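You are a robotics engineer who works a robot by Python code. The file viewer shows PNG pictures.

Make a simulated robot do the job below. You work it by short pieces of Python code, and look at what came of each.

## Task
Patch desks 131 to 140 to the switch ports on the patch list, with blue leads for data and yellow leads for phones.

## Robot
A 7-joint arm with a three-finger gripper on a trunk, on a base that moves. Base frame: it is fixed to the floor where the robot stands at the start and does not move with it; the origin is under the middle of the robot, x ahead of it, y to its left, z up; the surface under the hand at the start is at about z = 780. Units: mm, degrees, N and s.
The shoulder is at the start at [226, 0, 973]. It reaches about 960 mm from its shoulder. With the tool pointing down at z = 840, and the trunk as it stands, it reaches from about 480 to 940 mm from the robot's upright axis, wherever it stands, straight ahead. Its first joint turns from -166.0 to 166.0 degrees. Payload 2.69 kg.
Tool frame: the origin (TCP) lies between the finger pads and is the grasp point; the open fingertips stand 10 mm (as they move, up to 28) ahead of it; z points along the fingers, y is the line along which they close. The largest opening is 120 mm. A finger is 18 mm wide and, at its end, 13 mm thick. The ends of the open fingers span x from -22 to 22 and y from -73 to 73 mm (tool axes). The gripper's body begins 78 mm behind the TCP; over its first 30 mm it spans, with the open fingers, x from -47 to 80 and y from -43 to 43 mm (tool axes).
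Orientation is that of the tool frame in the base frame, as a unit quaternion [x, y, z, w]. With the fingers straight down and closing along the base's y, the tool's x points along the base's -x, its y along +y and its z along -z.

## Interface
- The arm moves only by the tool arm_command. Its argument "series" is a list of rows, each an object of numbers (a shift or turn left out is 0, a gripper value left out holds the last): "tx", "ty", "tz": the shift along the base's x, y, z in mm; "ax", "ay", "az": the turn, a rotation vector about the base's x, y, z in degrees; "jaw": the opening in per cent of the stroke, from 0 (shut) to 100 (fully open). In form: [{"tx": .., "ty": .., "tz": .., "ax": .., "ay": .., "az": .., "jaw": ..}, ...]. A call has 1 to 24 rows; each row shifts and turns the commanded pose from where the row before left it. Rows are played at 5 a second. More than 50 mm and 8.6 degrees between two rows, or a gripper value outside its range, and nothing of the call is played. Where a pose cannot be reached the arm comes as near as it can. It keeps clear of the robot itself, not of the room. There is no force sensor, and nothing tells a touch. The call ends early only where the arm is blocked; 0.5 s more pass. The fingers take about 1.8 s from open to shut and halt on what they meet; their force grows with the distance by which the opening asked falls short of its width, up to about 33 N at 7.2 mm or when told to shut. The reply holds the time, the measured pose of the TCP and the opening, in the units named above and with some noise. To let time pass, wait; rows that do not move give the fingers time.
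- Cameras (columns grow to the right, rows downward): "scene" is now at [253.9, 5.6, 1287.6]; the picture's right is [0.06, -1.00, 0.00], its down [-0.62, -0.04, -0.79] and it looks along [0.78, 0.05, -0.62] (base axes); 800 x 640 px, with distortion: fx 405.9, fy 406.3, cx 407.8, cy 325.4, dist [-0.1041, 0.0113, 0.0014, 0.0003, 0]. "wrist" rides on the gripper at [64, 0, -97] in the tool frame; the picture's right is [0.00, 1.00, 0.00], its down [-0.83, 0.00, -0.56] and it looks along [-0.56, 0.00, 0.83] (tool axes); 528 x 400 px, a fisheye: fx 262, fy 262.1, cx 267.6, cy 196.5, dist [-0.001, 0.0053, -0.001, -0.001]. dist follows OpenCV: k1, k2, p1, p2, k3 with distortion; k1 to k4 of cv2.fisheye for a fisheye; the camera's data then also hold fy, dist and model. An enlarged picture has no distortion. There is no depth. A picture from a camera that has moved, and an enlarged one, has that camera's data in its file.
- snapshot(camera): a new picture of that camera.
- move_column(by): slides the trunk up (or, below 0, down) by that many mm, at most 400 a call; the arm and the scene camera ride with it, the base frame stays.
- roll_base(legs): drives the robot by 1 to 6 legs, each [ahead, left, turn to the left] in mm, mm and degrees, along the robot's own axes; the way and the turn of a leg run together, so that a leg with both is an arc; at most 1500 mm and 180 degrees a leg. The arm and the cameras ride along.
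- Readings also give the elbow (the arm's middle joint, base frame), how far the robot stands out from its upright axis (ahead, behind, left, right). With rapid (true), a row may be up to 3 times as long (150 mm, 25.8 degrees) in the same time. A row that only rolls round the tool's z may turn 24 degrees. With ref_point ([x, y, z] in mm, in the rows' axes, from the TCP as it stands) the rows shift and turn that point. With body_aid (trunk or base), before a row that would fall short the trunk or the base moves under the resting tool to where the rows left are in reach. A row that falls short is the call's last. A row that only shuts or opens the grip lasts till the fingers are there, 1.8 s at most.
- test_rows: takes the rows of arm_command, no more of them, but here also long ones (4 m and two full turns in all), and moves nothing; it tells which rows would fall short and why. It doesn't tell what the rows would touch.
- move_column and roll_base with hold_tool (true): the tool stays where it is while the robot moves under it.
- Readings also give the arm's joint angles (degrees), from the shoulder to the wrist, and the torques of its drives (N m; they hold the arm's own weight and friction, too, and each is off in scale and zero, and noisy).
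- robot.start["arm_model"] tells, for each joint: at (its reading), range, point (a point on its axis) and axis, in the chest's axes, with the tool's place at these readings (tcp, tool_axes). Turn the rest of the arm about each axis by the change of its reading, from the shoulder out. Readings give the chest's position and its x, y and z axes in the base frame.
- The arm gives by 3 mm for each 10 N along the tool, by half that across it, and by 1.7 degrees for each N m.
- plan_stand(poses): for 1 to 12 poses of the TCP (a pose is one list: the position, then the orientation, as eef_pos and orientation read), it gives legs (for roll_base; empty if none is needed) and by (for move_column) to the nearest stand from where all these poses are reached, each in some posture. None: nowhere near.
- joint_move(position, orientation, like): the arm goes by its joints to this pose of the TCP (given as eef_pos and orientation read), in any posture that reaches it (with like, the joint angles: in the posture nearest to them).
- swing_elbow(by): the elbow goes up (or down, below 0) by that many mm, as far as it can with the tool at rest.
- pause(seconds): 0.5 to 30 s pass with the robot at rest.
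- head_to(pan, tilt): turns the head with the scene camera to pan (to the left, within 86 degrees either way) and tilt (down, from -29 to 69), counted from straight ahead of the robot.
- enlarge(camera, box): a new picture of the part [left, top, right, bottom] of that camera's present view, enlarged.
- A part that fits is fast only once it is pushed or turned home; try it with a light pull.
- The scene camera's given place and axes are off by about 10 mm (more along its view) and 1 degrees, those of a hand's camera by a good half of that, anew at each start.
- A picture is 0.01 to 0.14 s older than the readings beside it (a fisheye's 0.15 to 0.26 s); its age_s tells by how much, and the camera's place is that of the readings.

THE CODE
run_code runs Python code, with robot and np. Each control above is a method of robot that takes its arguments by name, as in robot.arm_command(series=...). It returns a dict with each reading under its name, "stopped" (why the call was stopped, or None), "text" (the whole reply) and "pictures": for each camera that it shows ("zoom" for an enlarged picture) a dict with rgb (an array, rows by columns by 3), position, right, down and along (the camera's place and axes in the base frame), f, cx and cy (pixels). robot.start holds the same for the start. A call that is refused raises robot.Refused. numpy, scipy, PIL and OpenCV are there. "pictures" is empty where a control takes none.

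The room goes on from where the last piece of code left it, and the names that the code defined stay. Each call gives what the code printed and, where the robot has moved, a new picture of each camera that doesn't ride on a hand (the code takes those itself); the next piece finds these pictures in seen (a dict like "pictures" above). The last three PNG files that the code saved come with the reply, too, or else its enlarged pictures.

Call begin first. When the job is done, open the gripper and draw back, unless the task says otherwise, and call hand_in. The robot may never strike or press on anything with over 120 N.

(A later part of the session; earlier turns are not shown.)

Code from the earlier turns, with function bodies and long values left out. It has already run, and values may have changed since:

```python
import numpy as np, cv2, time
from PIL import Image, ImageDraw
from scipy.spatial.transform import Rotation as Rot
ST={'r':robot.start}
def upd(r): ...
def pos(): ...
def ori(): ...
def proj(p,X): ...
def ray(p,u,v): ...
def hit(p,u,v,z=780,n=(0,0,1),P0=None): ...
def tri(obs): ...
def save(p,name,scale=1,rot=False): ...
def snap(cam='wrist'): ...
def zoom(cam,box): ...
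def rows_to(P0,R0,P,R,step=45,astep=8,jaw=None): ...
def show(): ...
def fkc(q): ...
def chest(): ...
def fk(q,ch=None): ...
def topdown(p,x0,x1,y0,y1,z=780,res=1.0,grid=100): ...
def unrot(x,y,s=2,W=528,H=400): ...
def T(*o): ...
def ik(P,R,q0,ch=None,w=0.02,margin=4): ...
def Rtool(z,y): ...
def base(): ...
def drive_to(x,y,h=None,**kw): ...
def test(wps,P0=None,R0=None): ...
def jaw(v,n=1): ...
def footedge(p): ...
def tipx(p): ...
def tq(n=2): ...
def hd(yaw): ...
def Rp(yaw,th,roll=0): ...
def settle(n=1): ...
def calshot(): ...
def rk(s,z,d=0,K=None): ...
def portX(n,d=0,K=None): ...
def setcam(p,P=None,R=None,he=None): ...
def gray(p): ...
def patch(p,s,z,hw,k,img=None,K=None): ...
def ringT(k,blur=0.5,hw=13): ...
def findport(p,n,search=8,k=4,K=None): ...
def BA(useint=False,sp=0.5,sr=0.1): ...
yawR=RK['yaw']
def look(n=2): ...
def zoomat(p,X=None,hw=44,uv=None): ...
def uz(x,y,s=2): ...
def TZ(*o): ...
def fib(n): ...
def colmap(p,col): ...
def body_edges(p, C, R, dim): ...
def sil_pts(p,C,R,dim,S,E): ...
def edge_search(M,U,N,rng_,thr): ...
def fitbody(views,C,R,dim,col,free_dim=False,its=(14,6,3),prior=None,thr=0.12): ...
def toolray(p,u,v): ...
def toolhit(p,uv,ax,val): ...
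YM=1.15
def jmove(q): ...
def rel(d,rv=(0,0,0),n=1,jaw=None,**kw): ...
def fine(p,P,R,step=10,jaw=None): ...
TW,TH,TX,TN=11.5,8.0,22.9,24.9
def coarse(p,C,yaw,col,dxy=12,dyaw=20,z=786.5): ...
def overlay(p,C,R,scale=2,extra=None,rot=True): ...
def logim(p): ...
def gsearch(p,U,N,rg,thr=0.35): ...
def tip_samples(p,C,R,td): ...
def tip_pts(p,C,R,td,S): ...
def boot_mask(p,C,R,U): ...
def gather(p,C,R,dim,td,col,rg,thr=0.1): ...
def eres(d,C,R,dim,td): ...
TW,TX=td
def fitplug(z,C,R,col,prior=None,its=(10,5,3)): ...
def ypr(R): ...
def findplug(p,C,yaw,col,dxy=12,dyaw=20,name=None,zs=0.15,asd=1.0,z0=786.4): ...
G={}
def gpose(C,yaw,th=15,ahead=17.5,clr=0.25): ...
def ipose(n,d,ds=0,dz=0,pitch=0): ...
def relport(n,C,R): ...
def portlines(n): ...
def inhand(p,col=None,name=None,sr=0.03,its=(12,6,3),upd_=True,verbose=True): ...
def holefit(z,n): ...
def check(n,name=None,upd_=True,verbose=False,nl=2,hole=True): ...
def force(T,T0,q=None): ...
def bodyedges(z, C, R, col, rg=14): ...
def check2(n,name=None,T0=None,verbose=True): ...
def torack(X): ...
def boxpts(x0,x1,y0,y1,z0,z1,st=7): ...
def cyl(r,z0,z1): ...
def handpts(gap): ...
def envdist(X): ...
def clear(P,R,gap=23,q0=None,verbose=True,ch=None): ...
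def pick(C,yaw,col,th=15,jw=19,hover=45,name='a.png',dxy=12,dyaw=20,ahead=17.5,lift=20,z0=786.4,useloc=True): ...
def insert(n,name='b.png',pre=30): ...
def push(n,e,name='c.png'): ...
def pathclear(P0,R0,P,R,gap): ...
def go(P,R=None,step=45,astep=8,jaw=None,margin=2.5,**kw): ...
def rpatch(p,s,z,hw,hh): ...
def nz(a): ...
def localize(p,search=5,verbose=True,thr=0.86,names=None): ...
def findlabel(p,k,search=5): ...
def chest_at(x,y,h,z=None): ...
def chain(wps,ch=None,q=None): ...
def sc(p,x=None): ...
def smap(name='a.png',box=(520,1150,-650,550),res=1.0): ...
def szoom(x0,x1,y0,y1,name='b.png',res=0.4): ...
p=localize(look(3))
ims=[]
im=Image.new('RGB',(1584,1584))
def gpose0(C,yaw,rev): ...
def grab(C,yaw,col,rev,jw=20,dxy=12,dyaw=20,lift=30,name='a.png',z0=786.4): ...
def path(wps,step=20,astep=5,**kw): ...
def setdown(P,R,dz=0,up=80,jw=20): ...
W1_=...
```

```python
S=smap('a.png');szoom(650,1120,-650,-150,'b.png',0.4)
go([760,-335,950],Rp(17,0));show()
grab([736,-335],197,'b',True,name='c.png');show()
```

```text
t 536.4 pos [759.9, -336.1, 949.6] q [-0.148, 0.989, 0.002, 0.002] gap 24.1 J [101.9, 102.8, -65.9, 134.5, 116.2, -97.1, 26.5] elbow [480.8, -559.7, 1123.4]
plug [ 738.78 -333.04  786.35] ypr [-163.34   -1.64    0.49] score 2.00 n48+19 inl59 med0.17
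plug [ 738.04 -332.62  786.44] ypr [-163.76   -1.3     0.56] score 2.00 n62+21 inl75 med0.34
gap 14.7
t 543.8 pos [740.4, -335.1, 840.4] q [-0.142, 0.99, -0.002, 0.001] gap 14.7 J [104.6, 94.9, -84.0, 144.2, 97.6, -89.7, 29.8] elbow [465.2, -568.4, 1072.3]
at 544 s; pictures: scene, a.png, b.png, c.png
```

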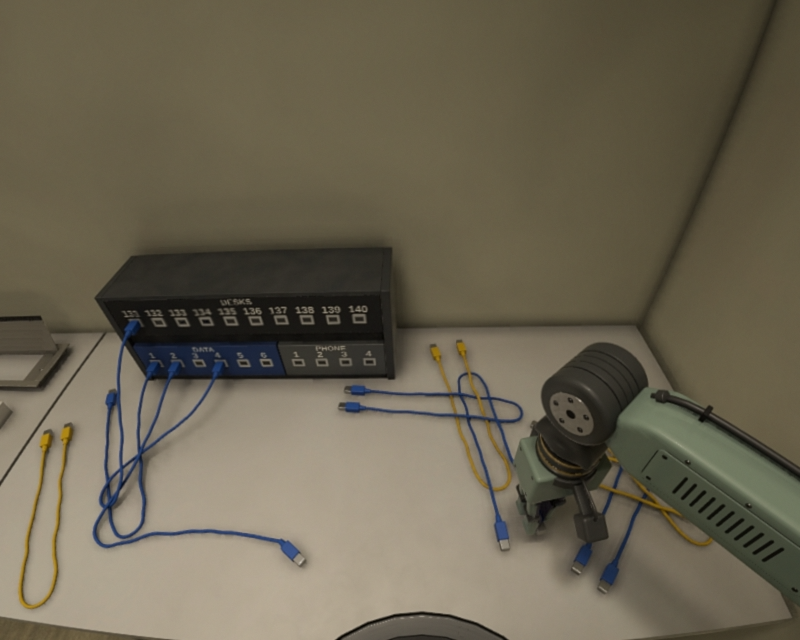

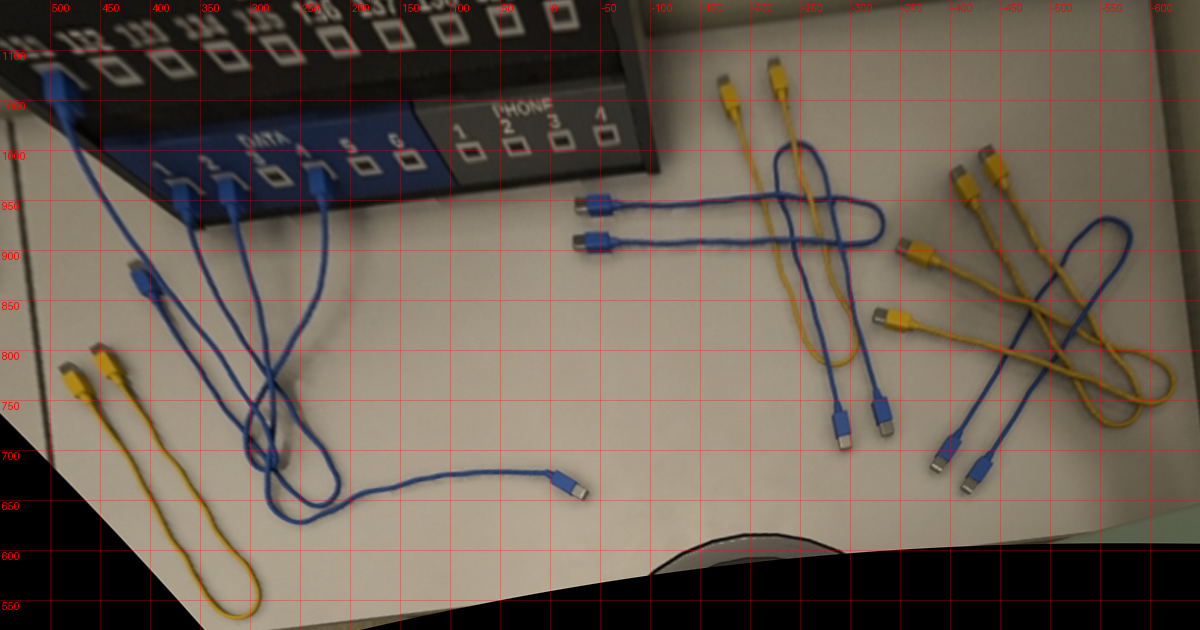

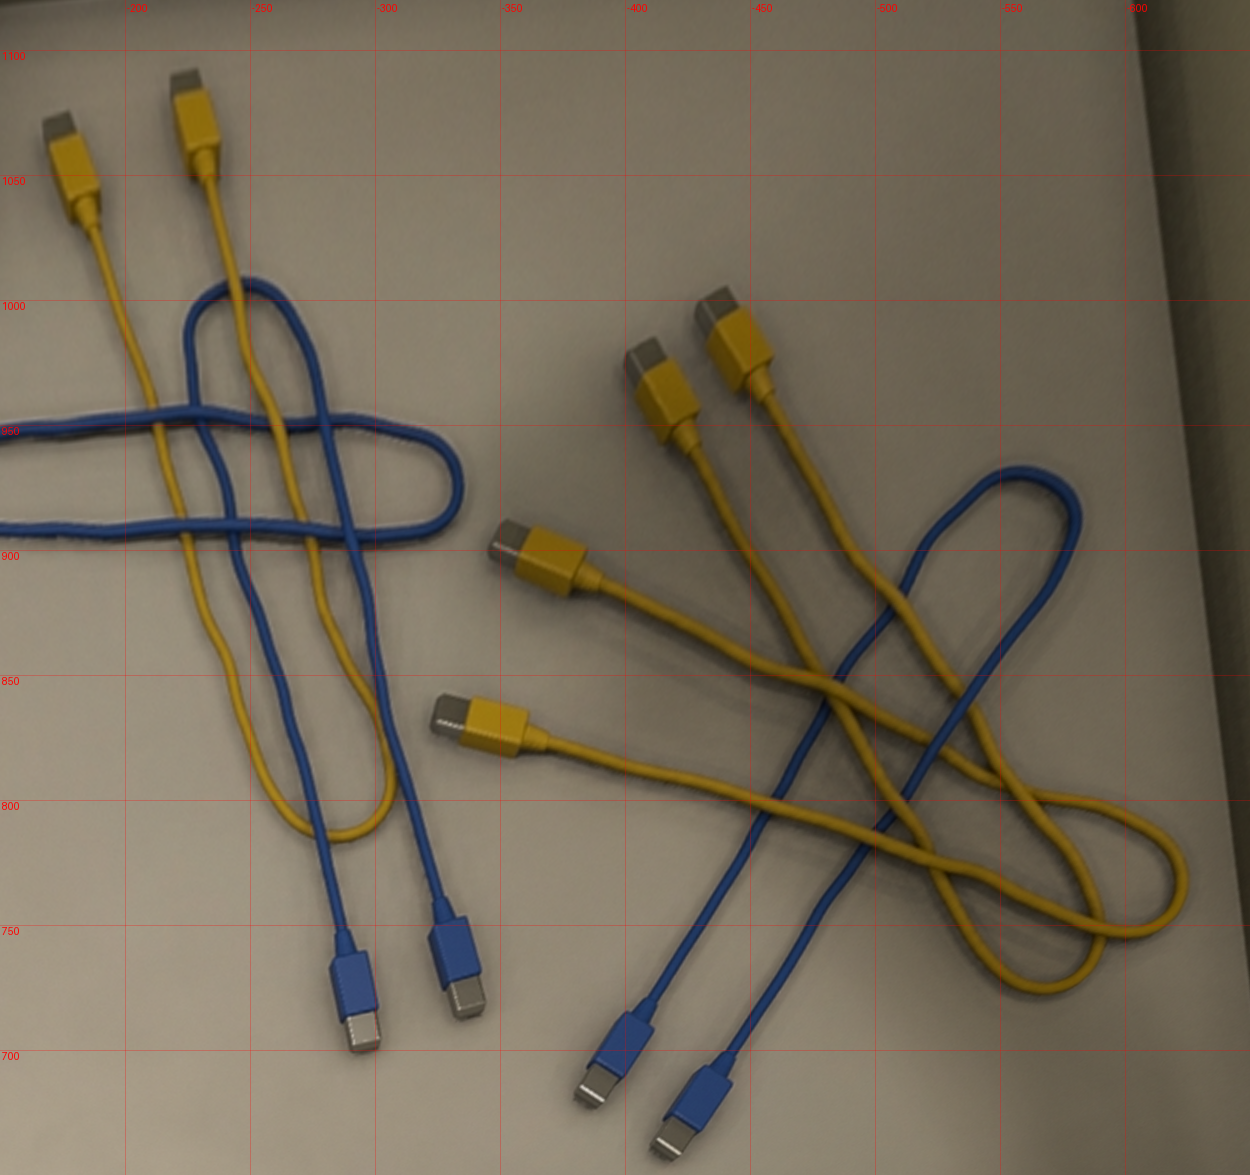

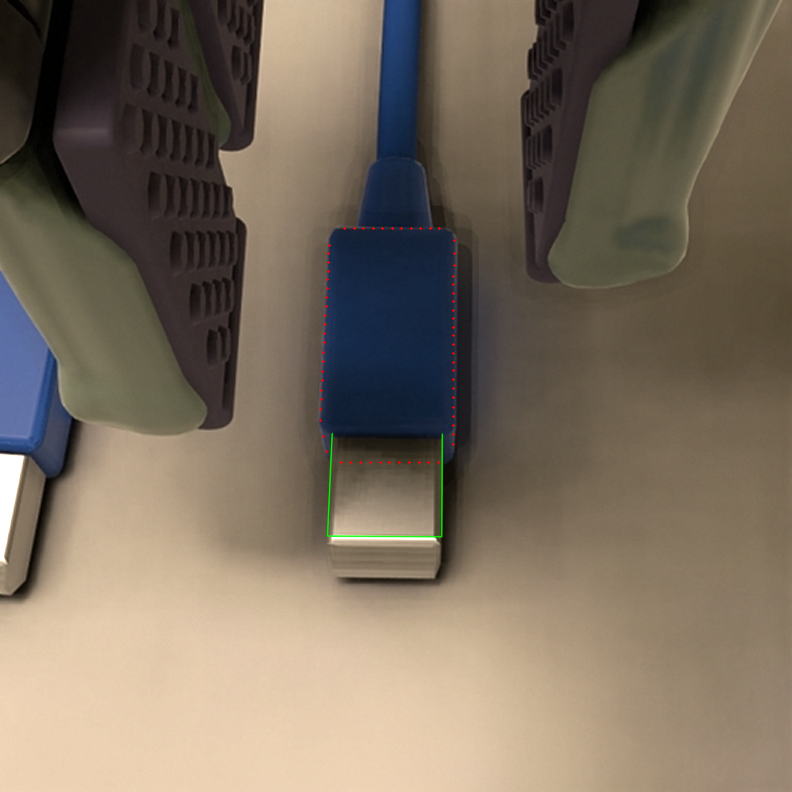

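```python
path([([790,-360,930],Rp(25,0)),([890,-455,950],Rp(58,0)),([1010,-485,930],Rp(88,0)),([1070,-485,870],Rp(100,0))])
setdown(*gpose0([1075,-490],282,True));show()
go([930,-330,1000],Rp(60,10));go([850,-80,1080],Rp(40,15))
S=smap('a.png');szoom(650,1150,-650,-100,'b.png',0.5)
```

```text
t 555.5 pos [1075.3, -488.9, 893.1] q [0.777, -0.629, -0.002, -0.001] gap 23.7 J [60.8, 96.5, -85.3, 57.8, 93.2, -97.5, -98.2] elbow [719.1, -477.8, 1080.4]
at 559 s; pictures: scene, a.png, b.png
```

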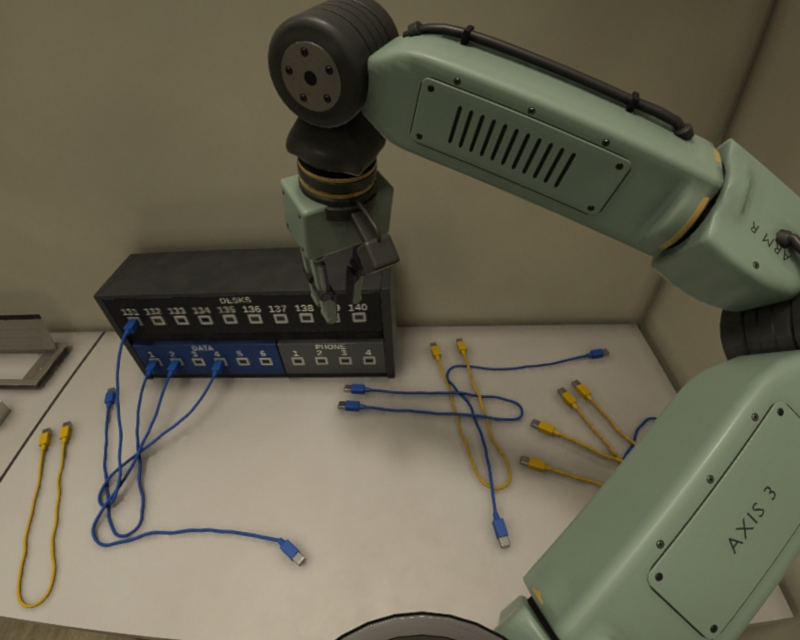

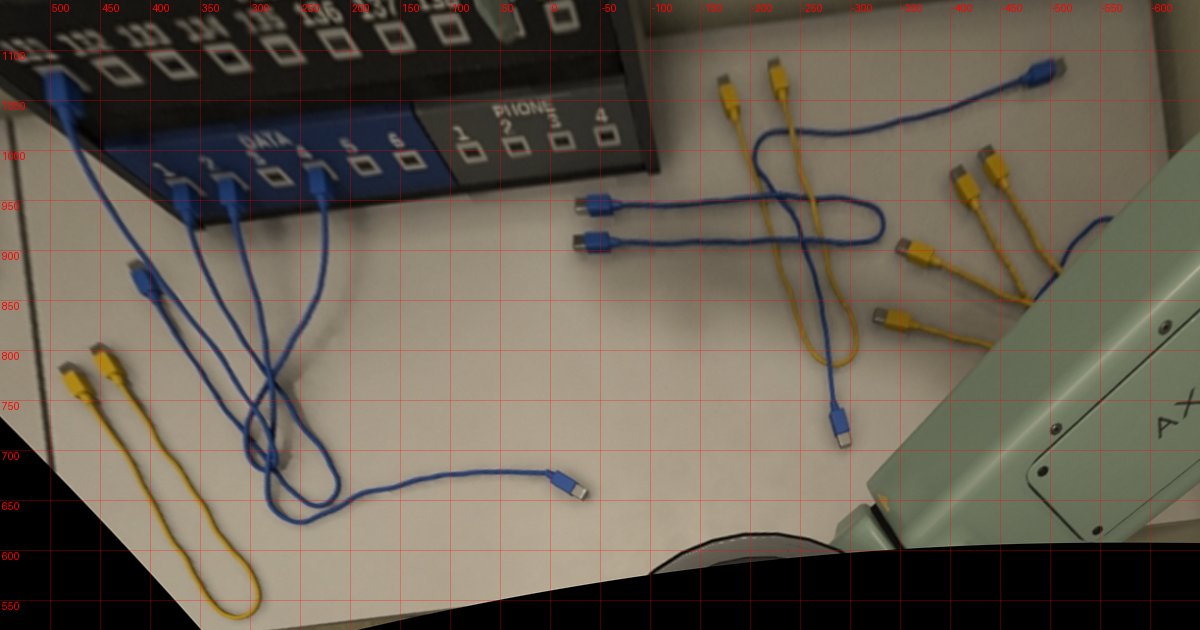

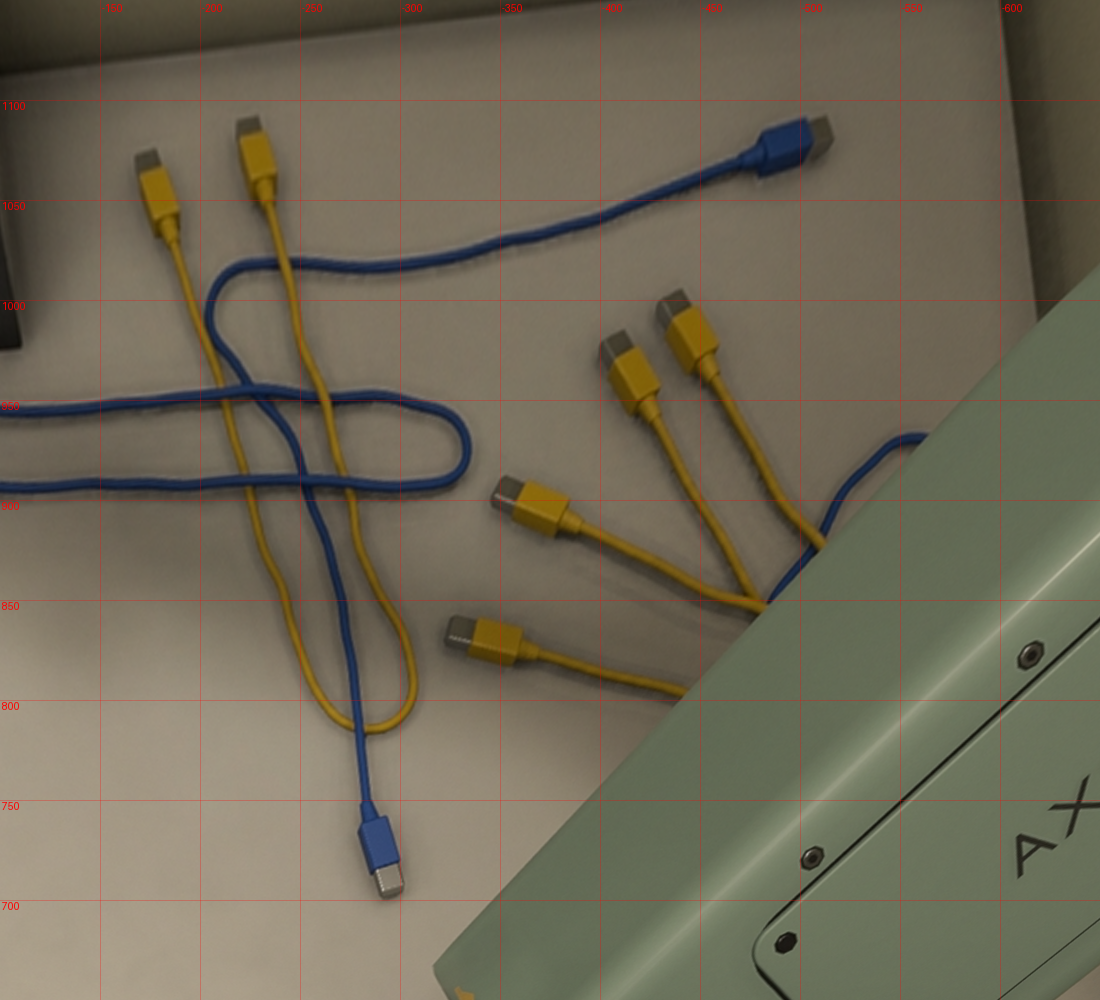

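```python
W2_=[([880,-47,900],Rp(-88,0)),gpose0([906.5,-47.5],91.7,True),([850,-110,940],Rp(-65,0)),([780,-250,980],Rp(-10,0)),([735,-410,930],Rp(30,0)),gpose0([685,-515],225,True)]
chain([([850,-60,1000],Rp(-30,5))]+W2_);t=test([([850,-60,1000],Rp(-30,5))]+W2_)
if 'every row' in t['text']:
    go([850,-60,1000],Rp(-30,5));go(*W2_[0]);grab([906.5,-47.5],91.7,'b',True,name='c.png');path(W2_[2:5]);setdown(*W2_[5]);show()
    go([800,-400,1000],Rp(30,5));go([900,-100,1100],Rp(20,25));S=smap('a.png')
```

```text
clear hand(rack,back,right) [ 87. 215. 523.] arm [234. 222. 182.] ik err 0.0 [ 51. 123. -76. 117. 121. -87. 106.]
clear hand(rack,back,right) [ 45. 184. 531.] arm [124. 175. 203.] ik err 0.0 [ 44. 123. -95. 116. 119. -72. 160.]
clear hand(rack,back,right) [ 20. 159. 527.] arm [ 36. 149. 209.] ik err 0.0 [  39.  115. -106.  113.  108.  -66.  162.]
clear hand(rack,back,right) [ 85. 218. 469.] arm [178. 212. 139.] ik err 0.0 [ 59. 118. -81. 123. 118. -82. 135.]
clear hand(rack,back,right) [203. 302. 341.] arm [283. 299.  47.] ik err 0.0 [  83.  100.  -61.  133.  118. -103.   73.]
clear hand(rack,back,right) [336. 366. 187.] arm [374. 363.  39.] ik err 0.0 [ 106.   84.  -63.  134.  105. -114.    5.]
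clear hand(rack,back,right) [451. 429.  76.] arm [450. 425.  83.] ik err 0.0 [ 126.   76.  -82.  130.   84. -105.  -37.]
would fall short: row 7 (row 7: the arm would meet the robot's body; short by 51.0 mm and 5.0 degrees; another posture of the arm reaches the last pose; with body_aid the robot looks for a place from which the rows are in reach)
at 559 s; pictures: scene
```

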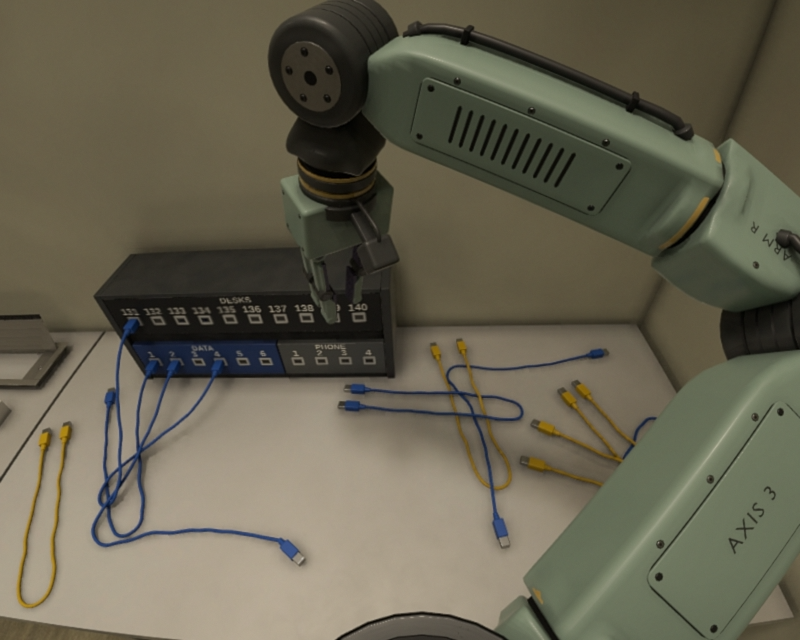

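```python
drive_to(140,-240,7)
t=test([([850,-60,1000],Rp(-30,5))]+W2_)
if 'every row' in t['text']:
    go([850,-60,1000],Rp(-30,5));go(*W2_[0]);show();grab([906.5,-47.5],91.7,'b',True,name='c.png');path(W2_[2:5]);setdown(*W2_[5]);show()
    go([760,-400,1000],Rp(30,5));go([780,0,1120],Rp(10,25));S=smap('a.png')
```

```text
base [ 145.2 -236.3    6.3] []
every row is in reach
t 565.1 pos [879.0, -47.3, 899.2] q [0.696, 0.719, 0.001, 0.001] gap 23.7 J [35.6, 106.8, -91.5, 92.5, 106.5, -87.7, 150.9] elbow [684.6, -352.8, 1136.0]
plug [907.24 -49.51 786.33] ypr [91.84 -2.63  1.56] score 2.00 n48+21 inl57 med0.29
plug [908.27 -49.58 786.44] ypr [92.02 -0.86  2.02] score 2.00 n59+12 inl50 med1.02
gap 15.2
t 586.4 pos [687.2, -515.8, 891.1] q [-0.382, 0.924, 0.001, 0.004] gap 23.6 J [106.8, 93.1, -78.3, 114.1, 98.0, -98.9, -30.1] elbow [333.7, -574.3, 1063.3]
at 591 s; pictures: scene, c.png, a.png
```

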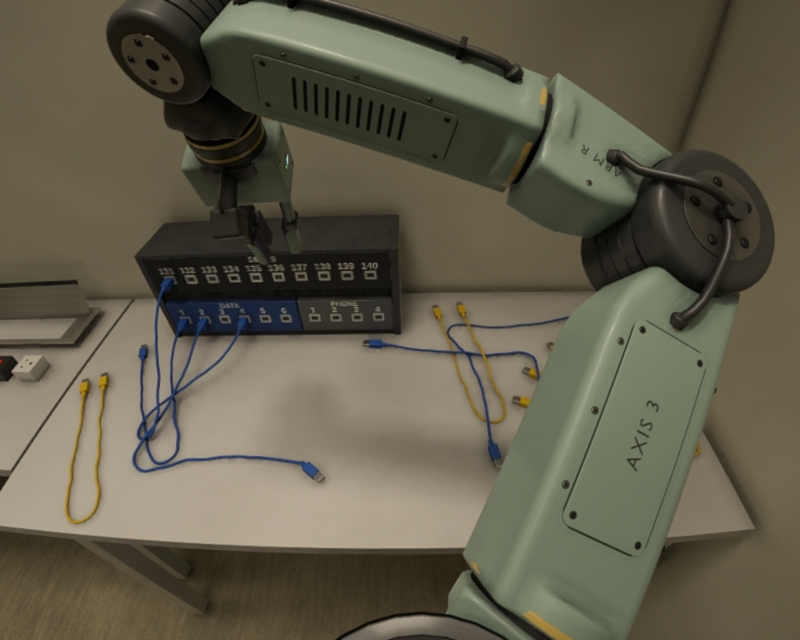

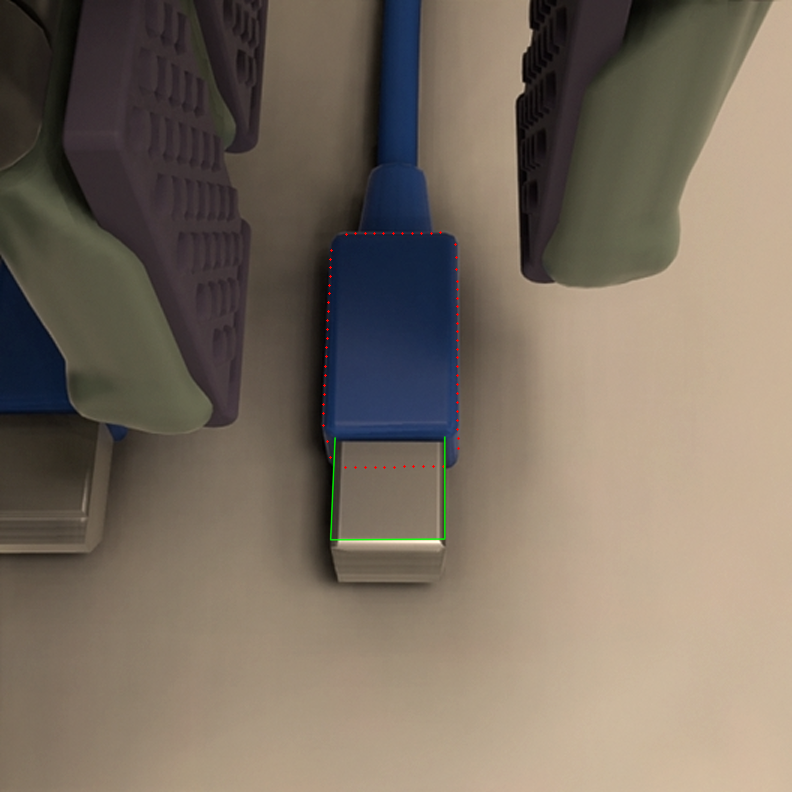

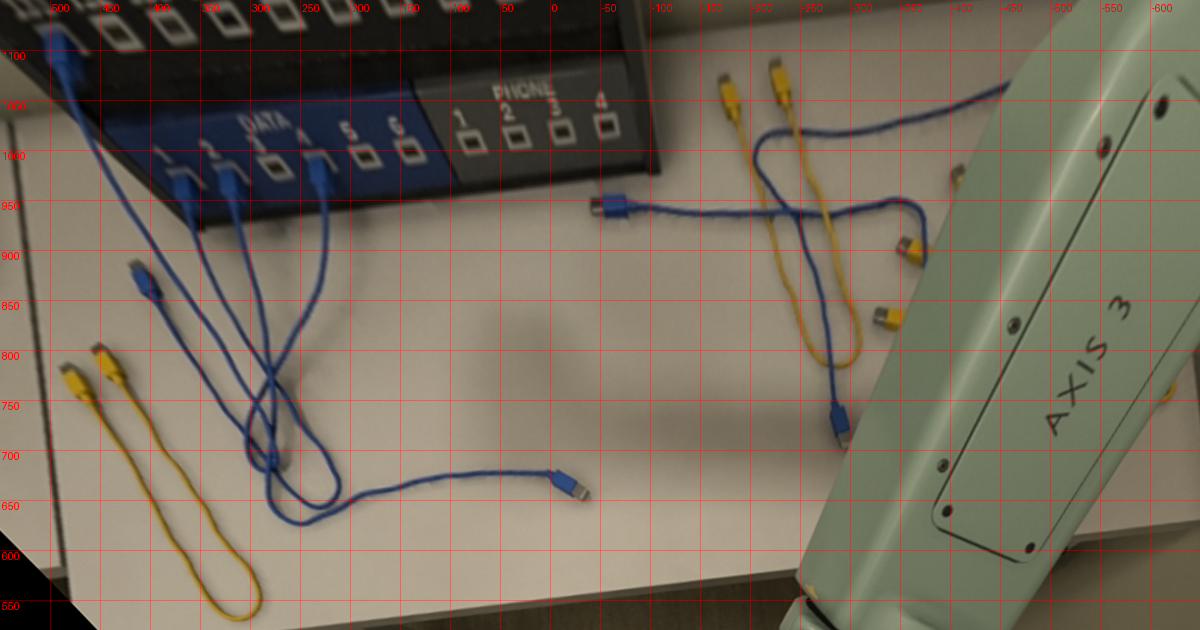

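```python
W3_=[([950,-250,960],Rp(14,15)),gpose([1071,-228],14),([1000,-290,960],Rp(-15,10)),([860,-380,1000],Rp(-70,5)),([720,-390,950],Rp(-115,0)),([640,-365,810],Rp(-130,0))]
chain(W3_);t=test(W3_)
go(*W3_[0]);pick([1071,-228],14,'y',th=15,ahead=12,name='c.png')
go([1020,-260,900],Rp(10,15),step=20);show()
S=smap('a.png');
```

```text
clear hand(rack,back,right) [105. 159. 318.] arm [218. 191. 116.] ik err 0.0 [ 58.  97. -75.  92.  91. -92.  27.]
clear hand(rack,back,right) [ 89.  53. 321.] arm [ 96.  85. 174.] ik err 0.0 [ 44.  87. -85.  69.  81. -79.  18.]
clear hand(rack,back,right) [137. 103. 278.] arm [216. 123. 152.] ik err 0.0 [ 50. 100. -79.  73.  89. -97.  45.]
clear hand(rack,back,right) [247. 244. 208.] arm [323. 240.  84.] ik err 0.0 [  72.  105.  -75.   93.  101. -105.  100.]
clear hand(rack,back,right) [303. 374. 206.] arm [378. 376.  54.] ik err 0.0 [ 95. 104. -74. 119. 110. -97. 149.]
clear hand(rack,back,right) [340. 436. 243.] arm [374. 452.  48.] ik err 0.0 [105.  95. -90. 140.  93. -86. 171.]
every row is in reach
plug [1062.15 -229.11  786.09] ypr [16.7  -0.41 -0.09] score 2.00 n61+17 inl73 med0.42
plug [1064.28 -229.01  785.92] ypr [16.74 -0.98 -0.05] score 2.00 n69+18 inl81 med0.48
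plug [1063.3  -228.96  785.81] ypr [16.82 -0.78 -0.22] score 1.93 n72+18 inl80 med0.47
at grip: err fwd,lat,z [0.92 0.15 0.2 ] F [-1.12 -0.27 -3.19]
plug [1063.18 -229.2   786.08] ypr [16.85 -1.13  0.22] score 1.93 n70+17 inl84 med0.27
   now [-1.15 -0.36  1.1 ]
gap 14.9
  in hand: moved [0.27 0.14 0.27] [ 0.22 -0.91 -0.  ] tool [-6.09  1.14 29.59] n87+21 tipmed0.39 med0.46
   plug ypr in tool [ 0.22 -1.48 -0.  ]
t 606.7 pos [1020.6, -260.9, 902.4] q [-0.086, 0.988, 0.012, 0.129] gap 14.9 J [49.8, 90.7, -76.9, 77.3, 81.9, -89.3, 23.1] elbow [649.5, -435.2, 1051.7]
at 607 s; pictures: scene, c.png, a.png
```

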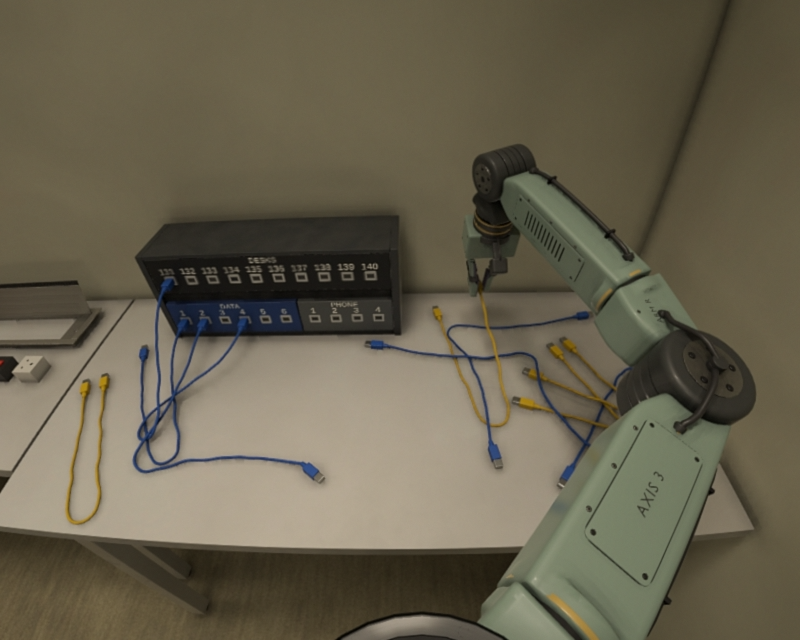

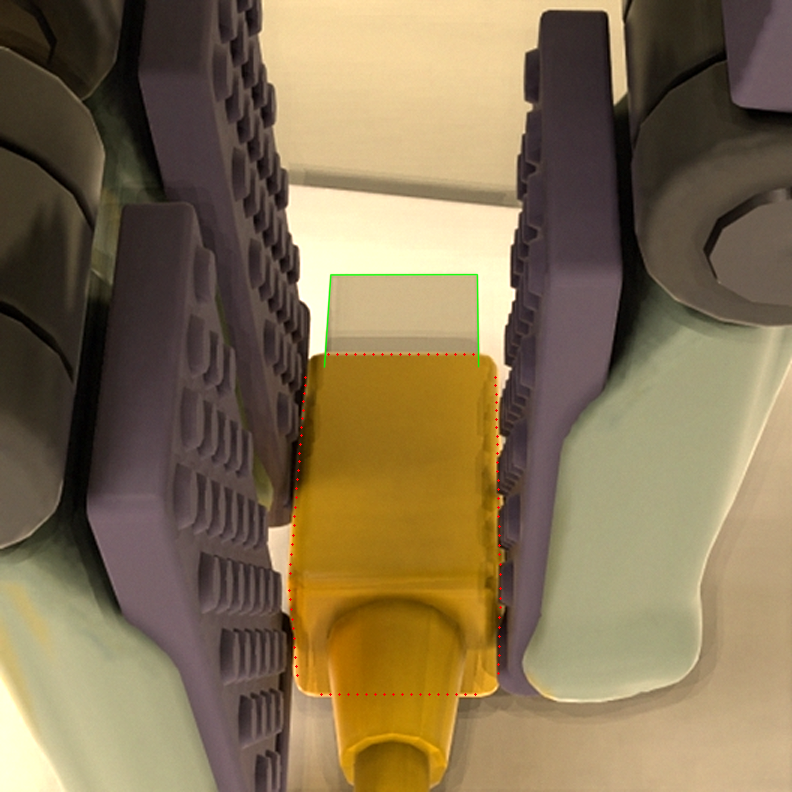

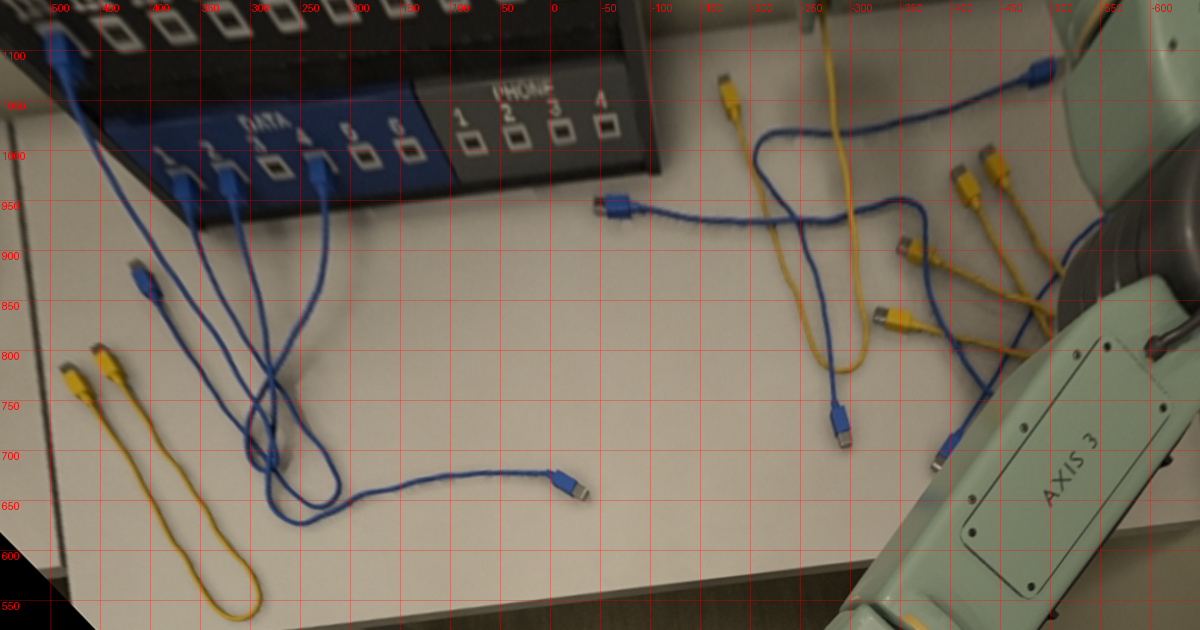

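```python
W3_=[([980,-320,970],Rp(-20,15)),([860,-400,1000],Rp(-70,15)),([730,-410,950],Rp(-112,15)),gpose([634,-372],-128,ahead=13.5)]
t=test(W3_)
path(W3_[:3]);setdown(*W3_[3]);show()
go([760,-400,1000],Rp(-60,15));go([860,-420,1100],Rp(0,25));S=smap('a.png');szoom(580,1150,-650,0,'b.png',0.55)
```

```text
would fall short: row 4 (row 4: the arm would meet the robot's body; short by 27.0 mm and 3.0 degrees; another posture of the arm reaches the last pose; with body_aid the robot looks for a place from which the rows are in reach)
!! out of reach, approached as far as the arm can: row 10 (row 10: the arm would meet the robot's body; short by 3.0 mm and 0.0 degrees)
!! out of reach, approached as far as the arm can: row 1 (row 1: the arm would meet the robot's body; short by 4.0 mm and 0.0 degrees)
t 619.2 pos [650.7, -367.6, 918.2] q [0.885, 0.448, -0.116, 0.058] gap 23.7 J [95.3, 112.5, -78.9, 131.8, 111.5, -97.6, 169.9] elbow [407.9, -542.7, 1176.0]
at 624 s; pictures: scene, a.png, b.png
```

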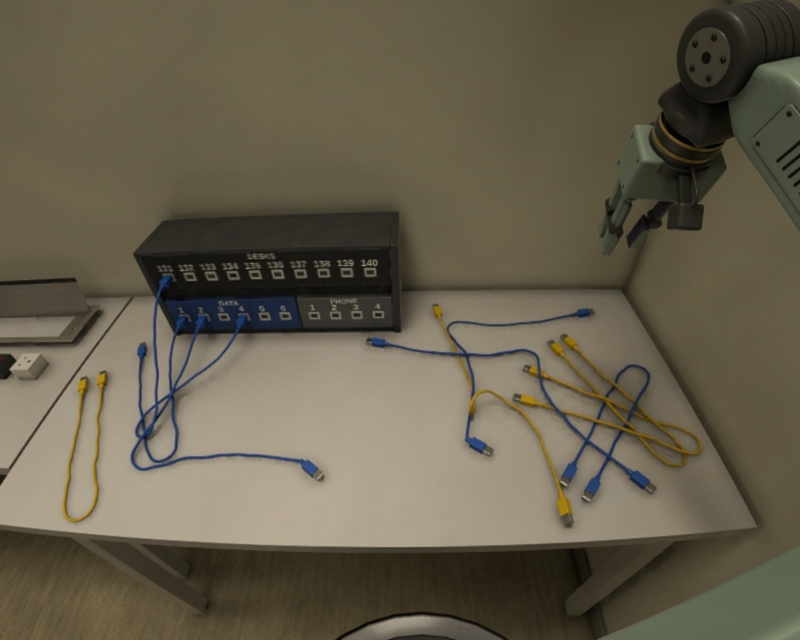

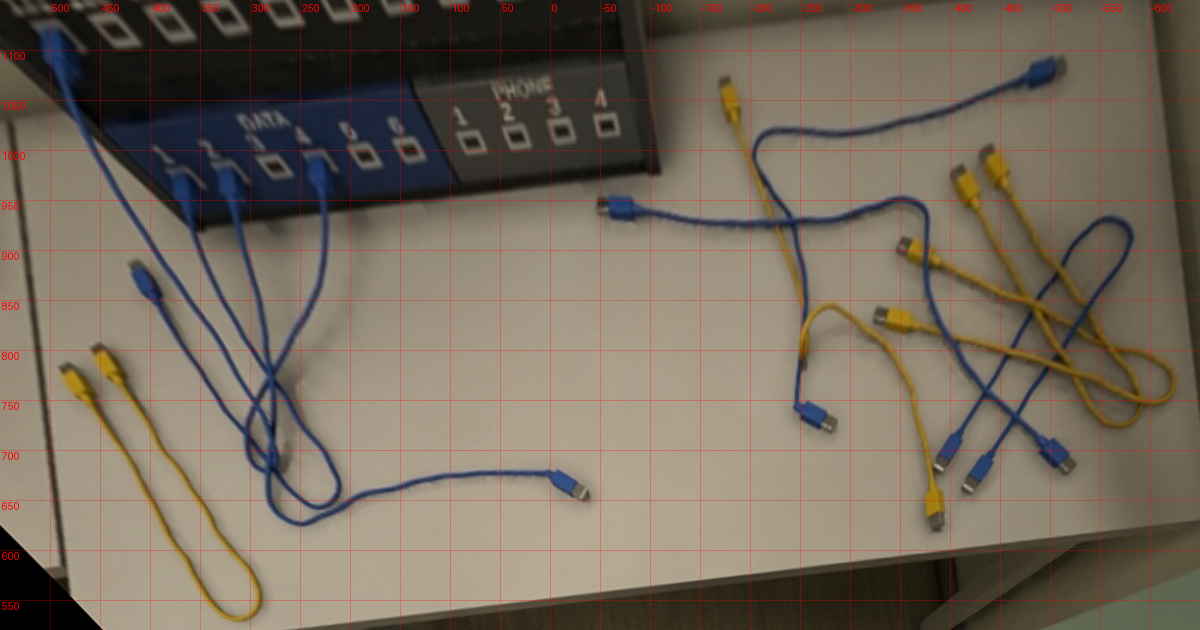

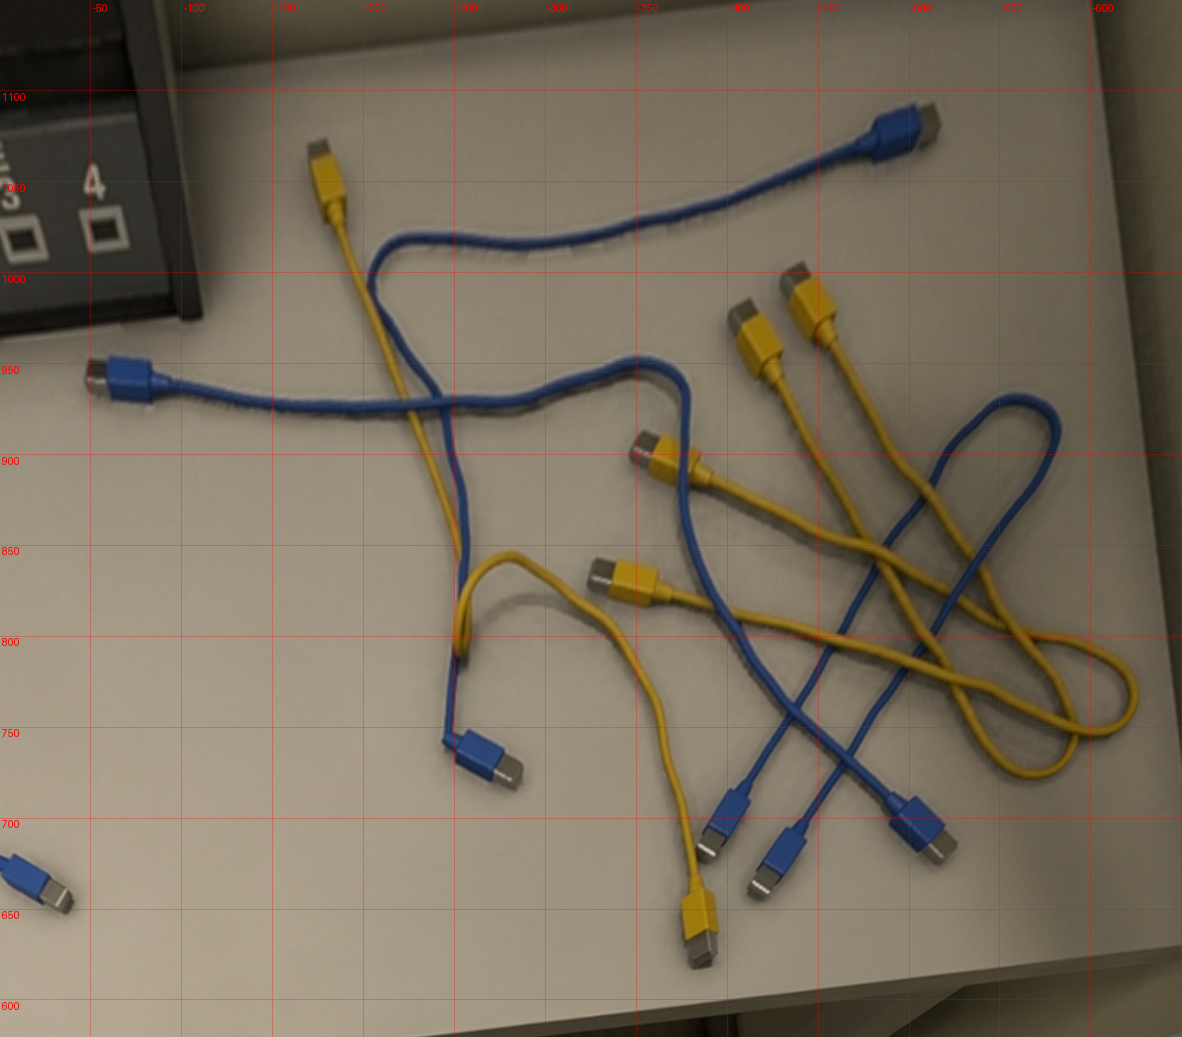

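```python
def _go(P,R=None,step=45,astep=8,jaw=None,**kw):
    rows=rows_to(pos(),ori(),P,R,step,astep,jaw)
    for i in range(0,len(rows),24):
        r=upd(robot.arm_command(series=rows[i:i+24],**kw));bad=[l for l in r['text'].split('\n') if 'short' in l or 'block' in l or 'reach' in l]
        if bad or r.get('stopped'): show();raise RuntimeError(str(bad)+str(r.get('stopped')))
    return r
def ok(wps): return 'every row' in test(wps)['text']
Pg,Rg=gpose([695,-505],-135,ahead=18.3)
W4_=[([760,-430,950],Rp(-70,15)),(Pg+[0,0,60],Rg),(Pg,Rg),([740,-450,950],Rp(-120,15)),([830,-370,1080],Rp(-40,25)),([880,-280,1230],Rp(20,50)),([890,-170,1380],Rp(45,72)),([880,-130,1470],Rp(60,80))]
chain(W4_)
if ok(W4_):
    path(W4_[:2],step=40,astep=8);pick([695,-505],-135,'b',ahead=18.3,name='c.png');show()
```

```text
clear hand(rack,back,right) [327. 353. 186.] arm [352. 355.  55.] ik err 0.0 [  91.  103.  -74.  118.   94. -101.  104.]
clear hand(rack,back,right) [355. 359. 122.] arm [370. 353.  49.] ik err 0.0 [  95.  101.  -87.  113.   96. -103.  159.]
clear hand(rack,back,right) [355. 359. 122.] arm [358. 353.  44.] ik err 0.0 [ 95.  97. -93. 114.  90. -99. 160.]
clear hand(rack,back,right) [309. 339. 159.] arm [351. 327.  61.] ik err 0.0 [  89.  106.  -79.  110.  102. -108.  149.]
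clear hand(rack,back,right) [281. 279. 233.] arm [377. 332.  85.] ik err 0.0 [  80.  112.  -64.  108.   95. -102.   77.]
clear hand(rack,back,right) [278. 227. 269.] arm [480. 379.  77.] ik err 0.0 [ 74. 103. -44. 101.  96. -85.  22.]
clear hand(rack,back,right) [381. 197. 302.] arm [479. 357. 123.] ik err 0.0 [ 58. 105. -33.  87. 102. -74.   6.]
clear hand(rack,back,right) [458. 203. 312.] arm [431. 325. 178.] ik err 0.0 [ 46. 111. -28.  68. 110. -76.  -8.]
every row is in reach
plug [ 698.05 -505.65  786.4 ] ypr [-132.23    2.04    1.11] score 2.00 n60+20 inl80 med0.19
plug [ 696.73 -506.69  786.68] ypr [-132.41    1.25   -1.03] score 2.00 n69+21 inl80 med0.44
plug [ 697.19 -506.33  786.71] ypr [-132.56    1.43   -1.33] score 2.00 n71+21 inl74 med0.53
at grip: err fwd,lat,z [ 0.48 -0.3   1.3 ] F [-0.43  0.41 -5.21]
plug [ 697.13 -506.14  786.67] ypr [-132.86    1.32   -2.48] score 2.00 n71+21 inl66 med0.68
   now [0.34 0.3  1.4 ]
gap 14.9
  in hand: moved [-0.01  0.18  0.01] [-0.34  0.41  0.01] tool [-10.31   1.18  30.75] n84+21 tipmed0.67 med0.67
   plug ypr in tool [-0.34  1.07  0.  ]
t 640.3 pos [709.0, -493.8, 829.3] q [0.907, 0.399, -0.125, 0.05] gap 14.9 J [94.2, 101.8, -93.9, 113.5, 94.0, -96.3, 157.3] elbow [414.3, -563.8, 1103.1]
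at 640 s; pictures: scene, c.png
```

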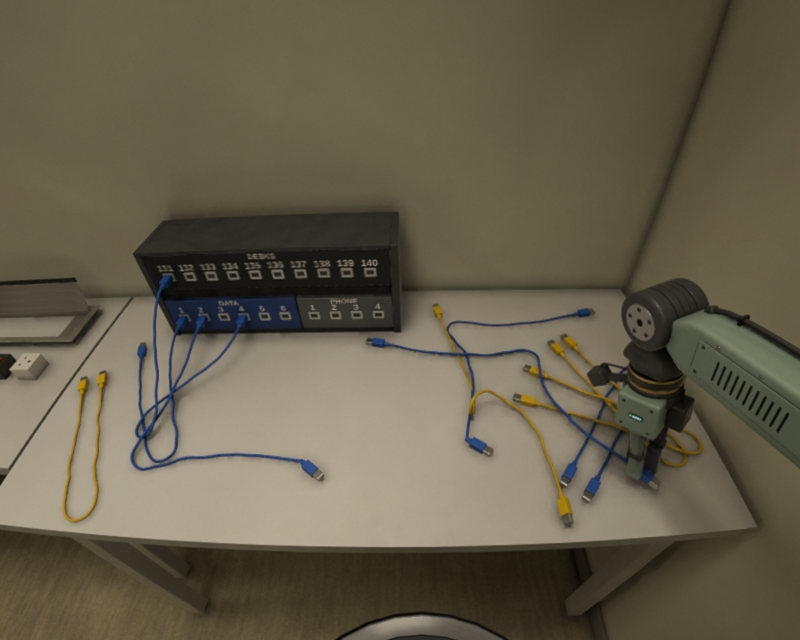

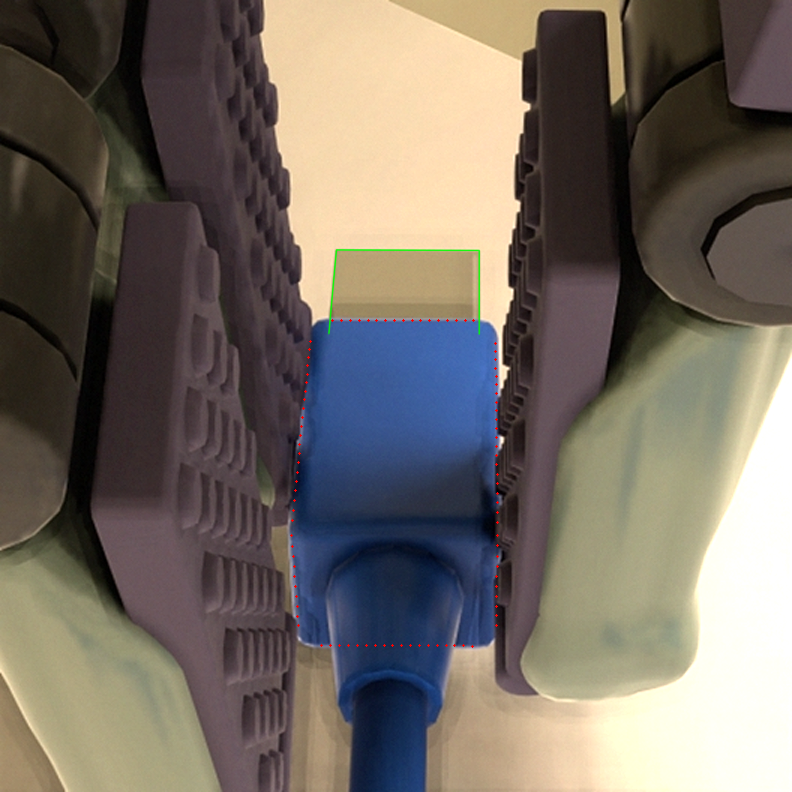

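```python
def tipwidth(z,C,R):
    S=np.array([[x,s,1] for s in(-1,1) for x in np.linspace(.3,.9,8)]);U=tip_pts(z,C,R,(TW,TX),S);V=tip_pts(z,C,R,(TW+2,TX),S)-U;k=np.linalg.norm(V,axis=1);N=V/k[:,None]
    okk,Q=gsearch(z,U,N,3);t=((Q-U)*N).sum(1)/k
    if okk[:8].sum()<3 or okk[8:].sum()<3: return np.nan
    w=np.median(t[:8][okk[:8]])+np.median(t[8:][okk[8:]]);return -w/TW*np.linalg.norm(C+R.apply([18,0,4])-z['position'])
p=look(1);C,R,z=inhand(p);print('along-ray',tipwidth(z,C,R))
path(W4_[3:6],step=22,astep=6);save(snap('scene'),'a.png')
p=look(1);C,R,z=inhand(p);print('along-ray',tipwidth(z,C,R))
path(W4_[6:],step=15,astep=5);upd(robot.pause(seconds=2))
p=look(1);C,R,z=inhand(p);print('along-ray',tipwidth(z,C,R))
```

```text
in hand: moved [-0.01  0.    0.01] [-0.01  0.03  0.  ] tool [-10.3    1.18  30.74] n84+21 tipmed0.68 med0.59
along-ray -2.5557070686661087
  in hand: moved [ 0.22 -0.05  0.23] [-1.22  2.9  -0.09] tool [-10.58   1.13  30.58] n82+21 tipmed0.19 med0.43
along-ray 1.3392136592590793
  in hand: moved [-0.04 -0.07 -0.05] [ 0.11 -0.28  0.01] tool [-10.52   1.06  30.61] n74+21 tipmed0.14 med0.72
along-ray 0.13381593600379776
at 657 s; pictures: scene, a.png
```

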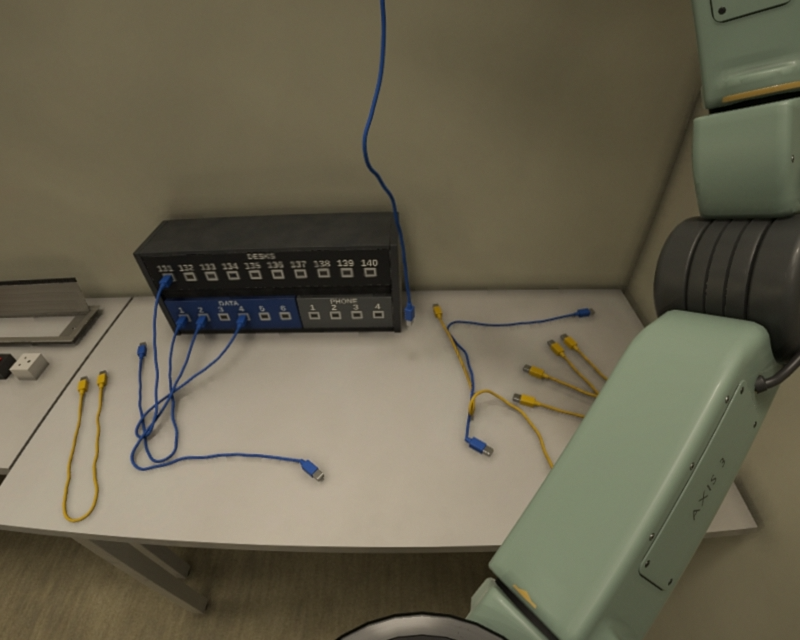

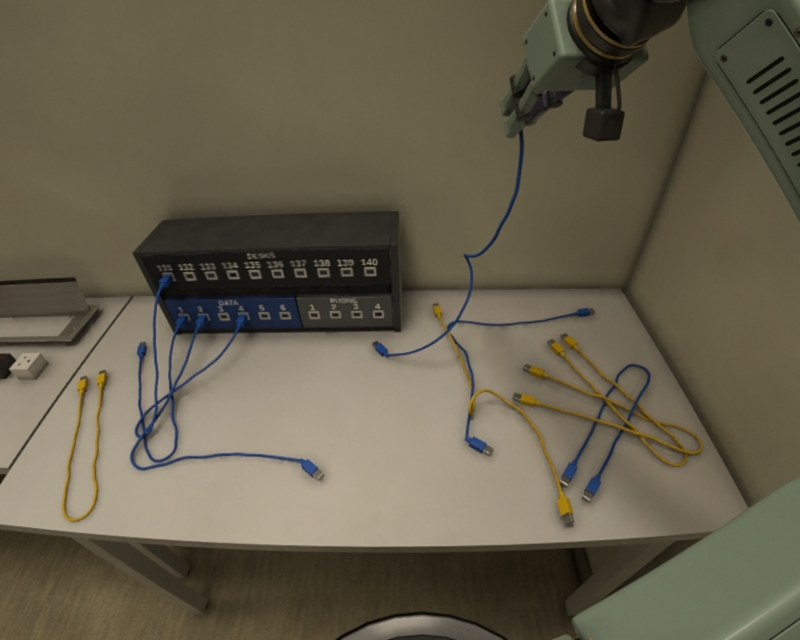

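```python
G['c']=np.array([-9.55,1.1,28.95])
go([760,-250,1470],Rp(66,80),step=15,astep=4)
drive_to(130,-60,7)
go([665,-150,1465],Rp(66,80),step=15,astep=4);upd(robot.pause(seconds=3));show()
S=sc(snap('scene'));uv=proj(S,pos()+[15,10,-590])[0];a=zoom('scene',[uv[0]-80,uv[1]-64,uv[0]+80,uv[1]+64]);save(a,'a.png')
```

```text
base [129.5 -61.7   7.3] []
t 668.1 pos [663.4, -148.5, 1465.8] q [-0.417, 0.643, 0.348, 0.54] gap 14.9 J [68.8, 103.1, -5.0, 74.9, 127.9, -97.3, -4.8] elbow [518.3, -334.1, 1150.5]
at 669 s; pictures: scene, a.png
```

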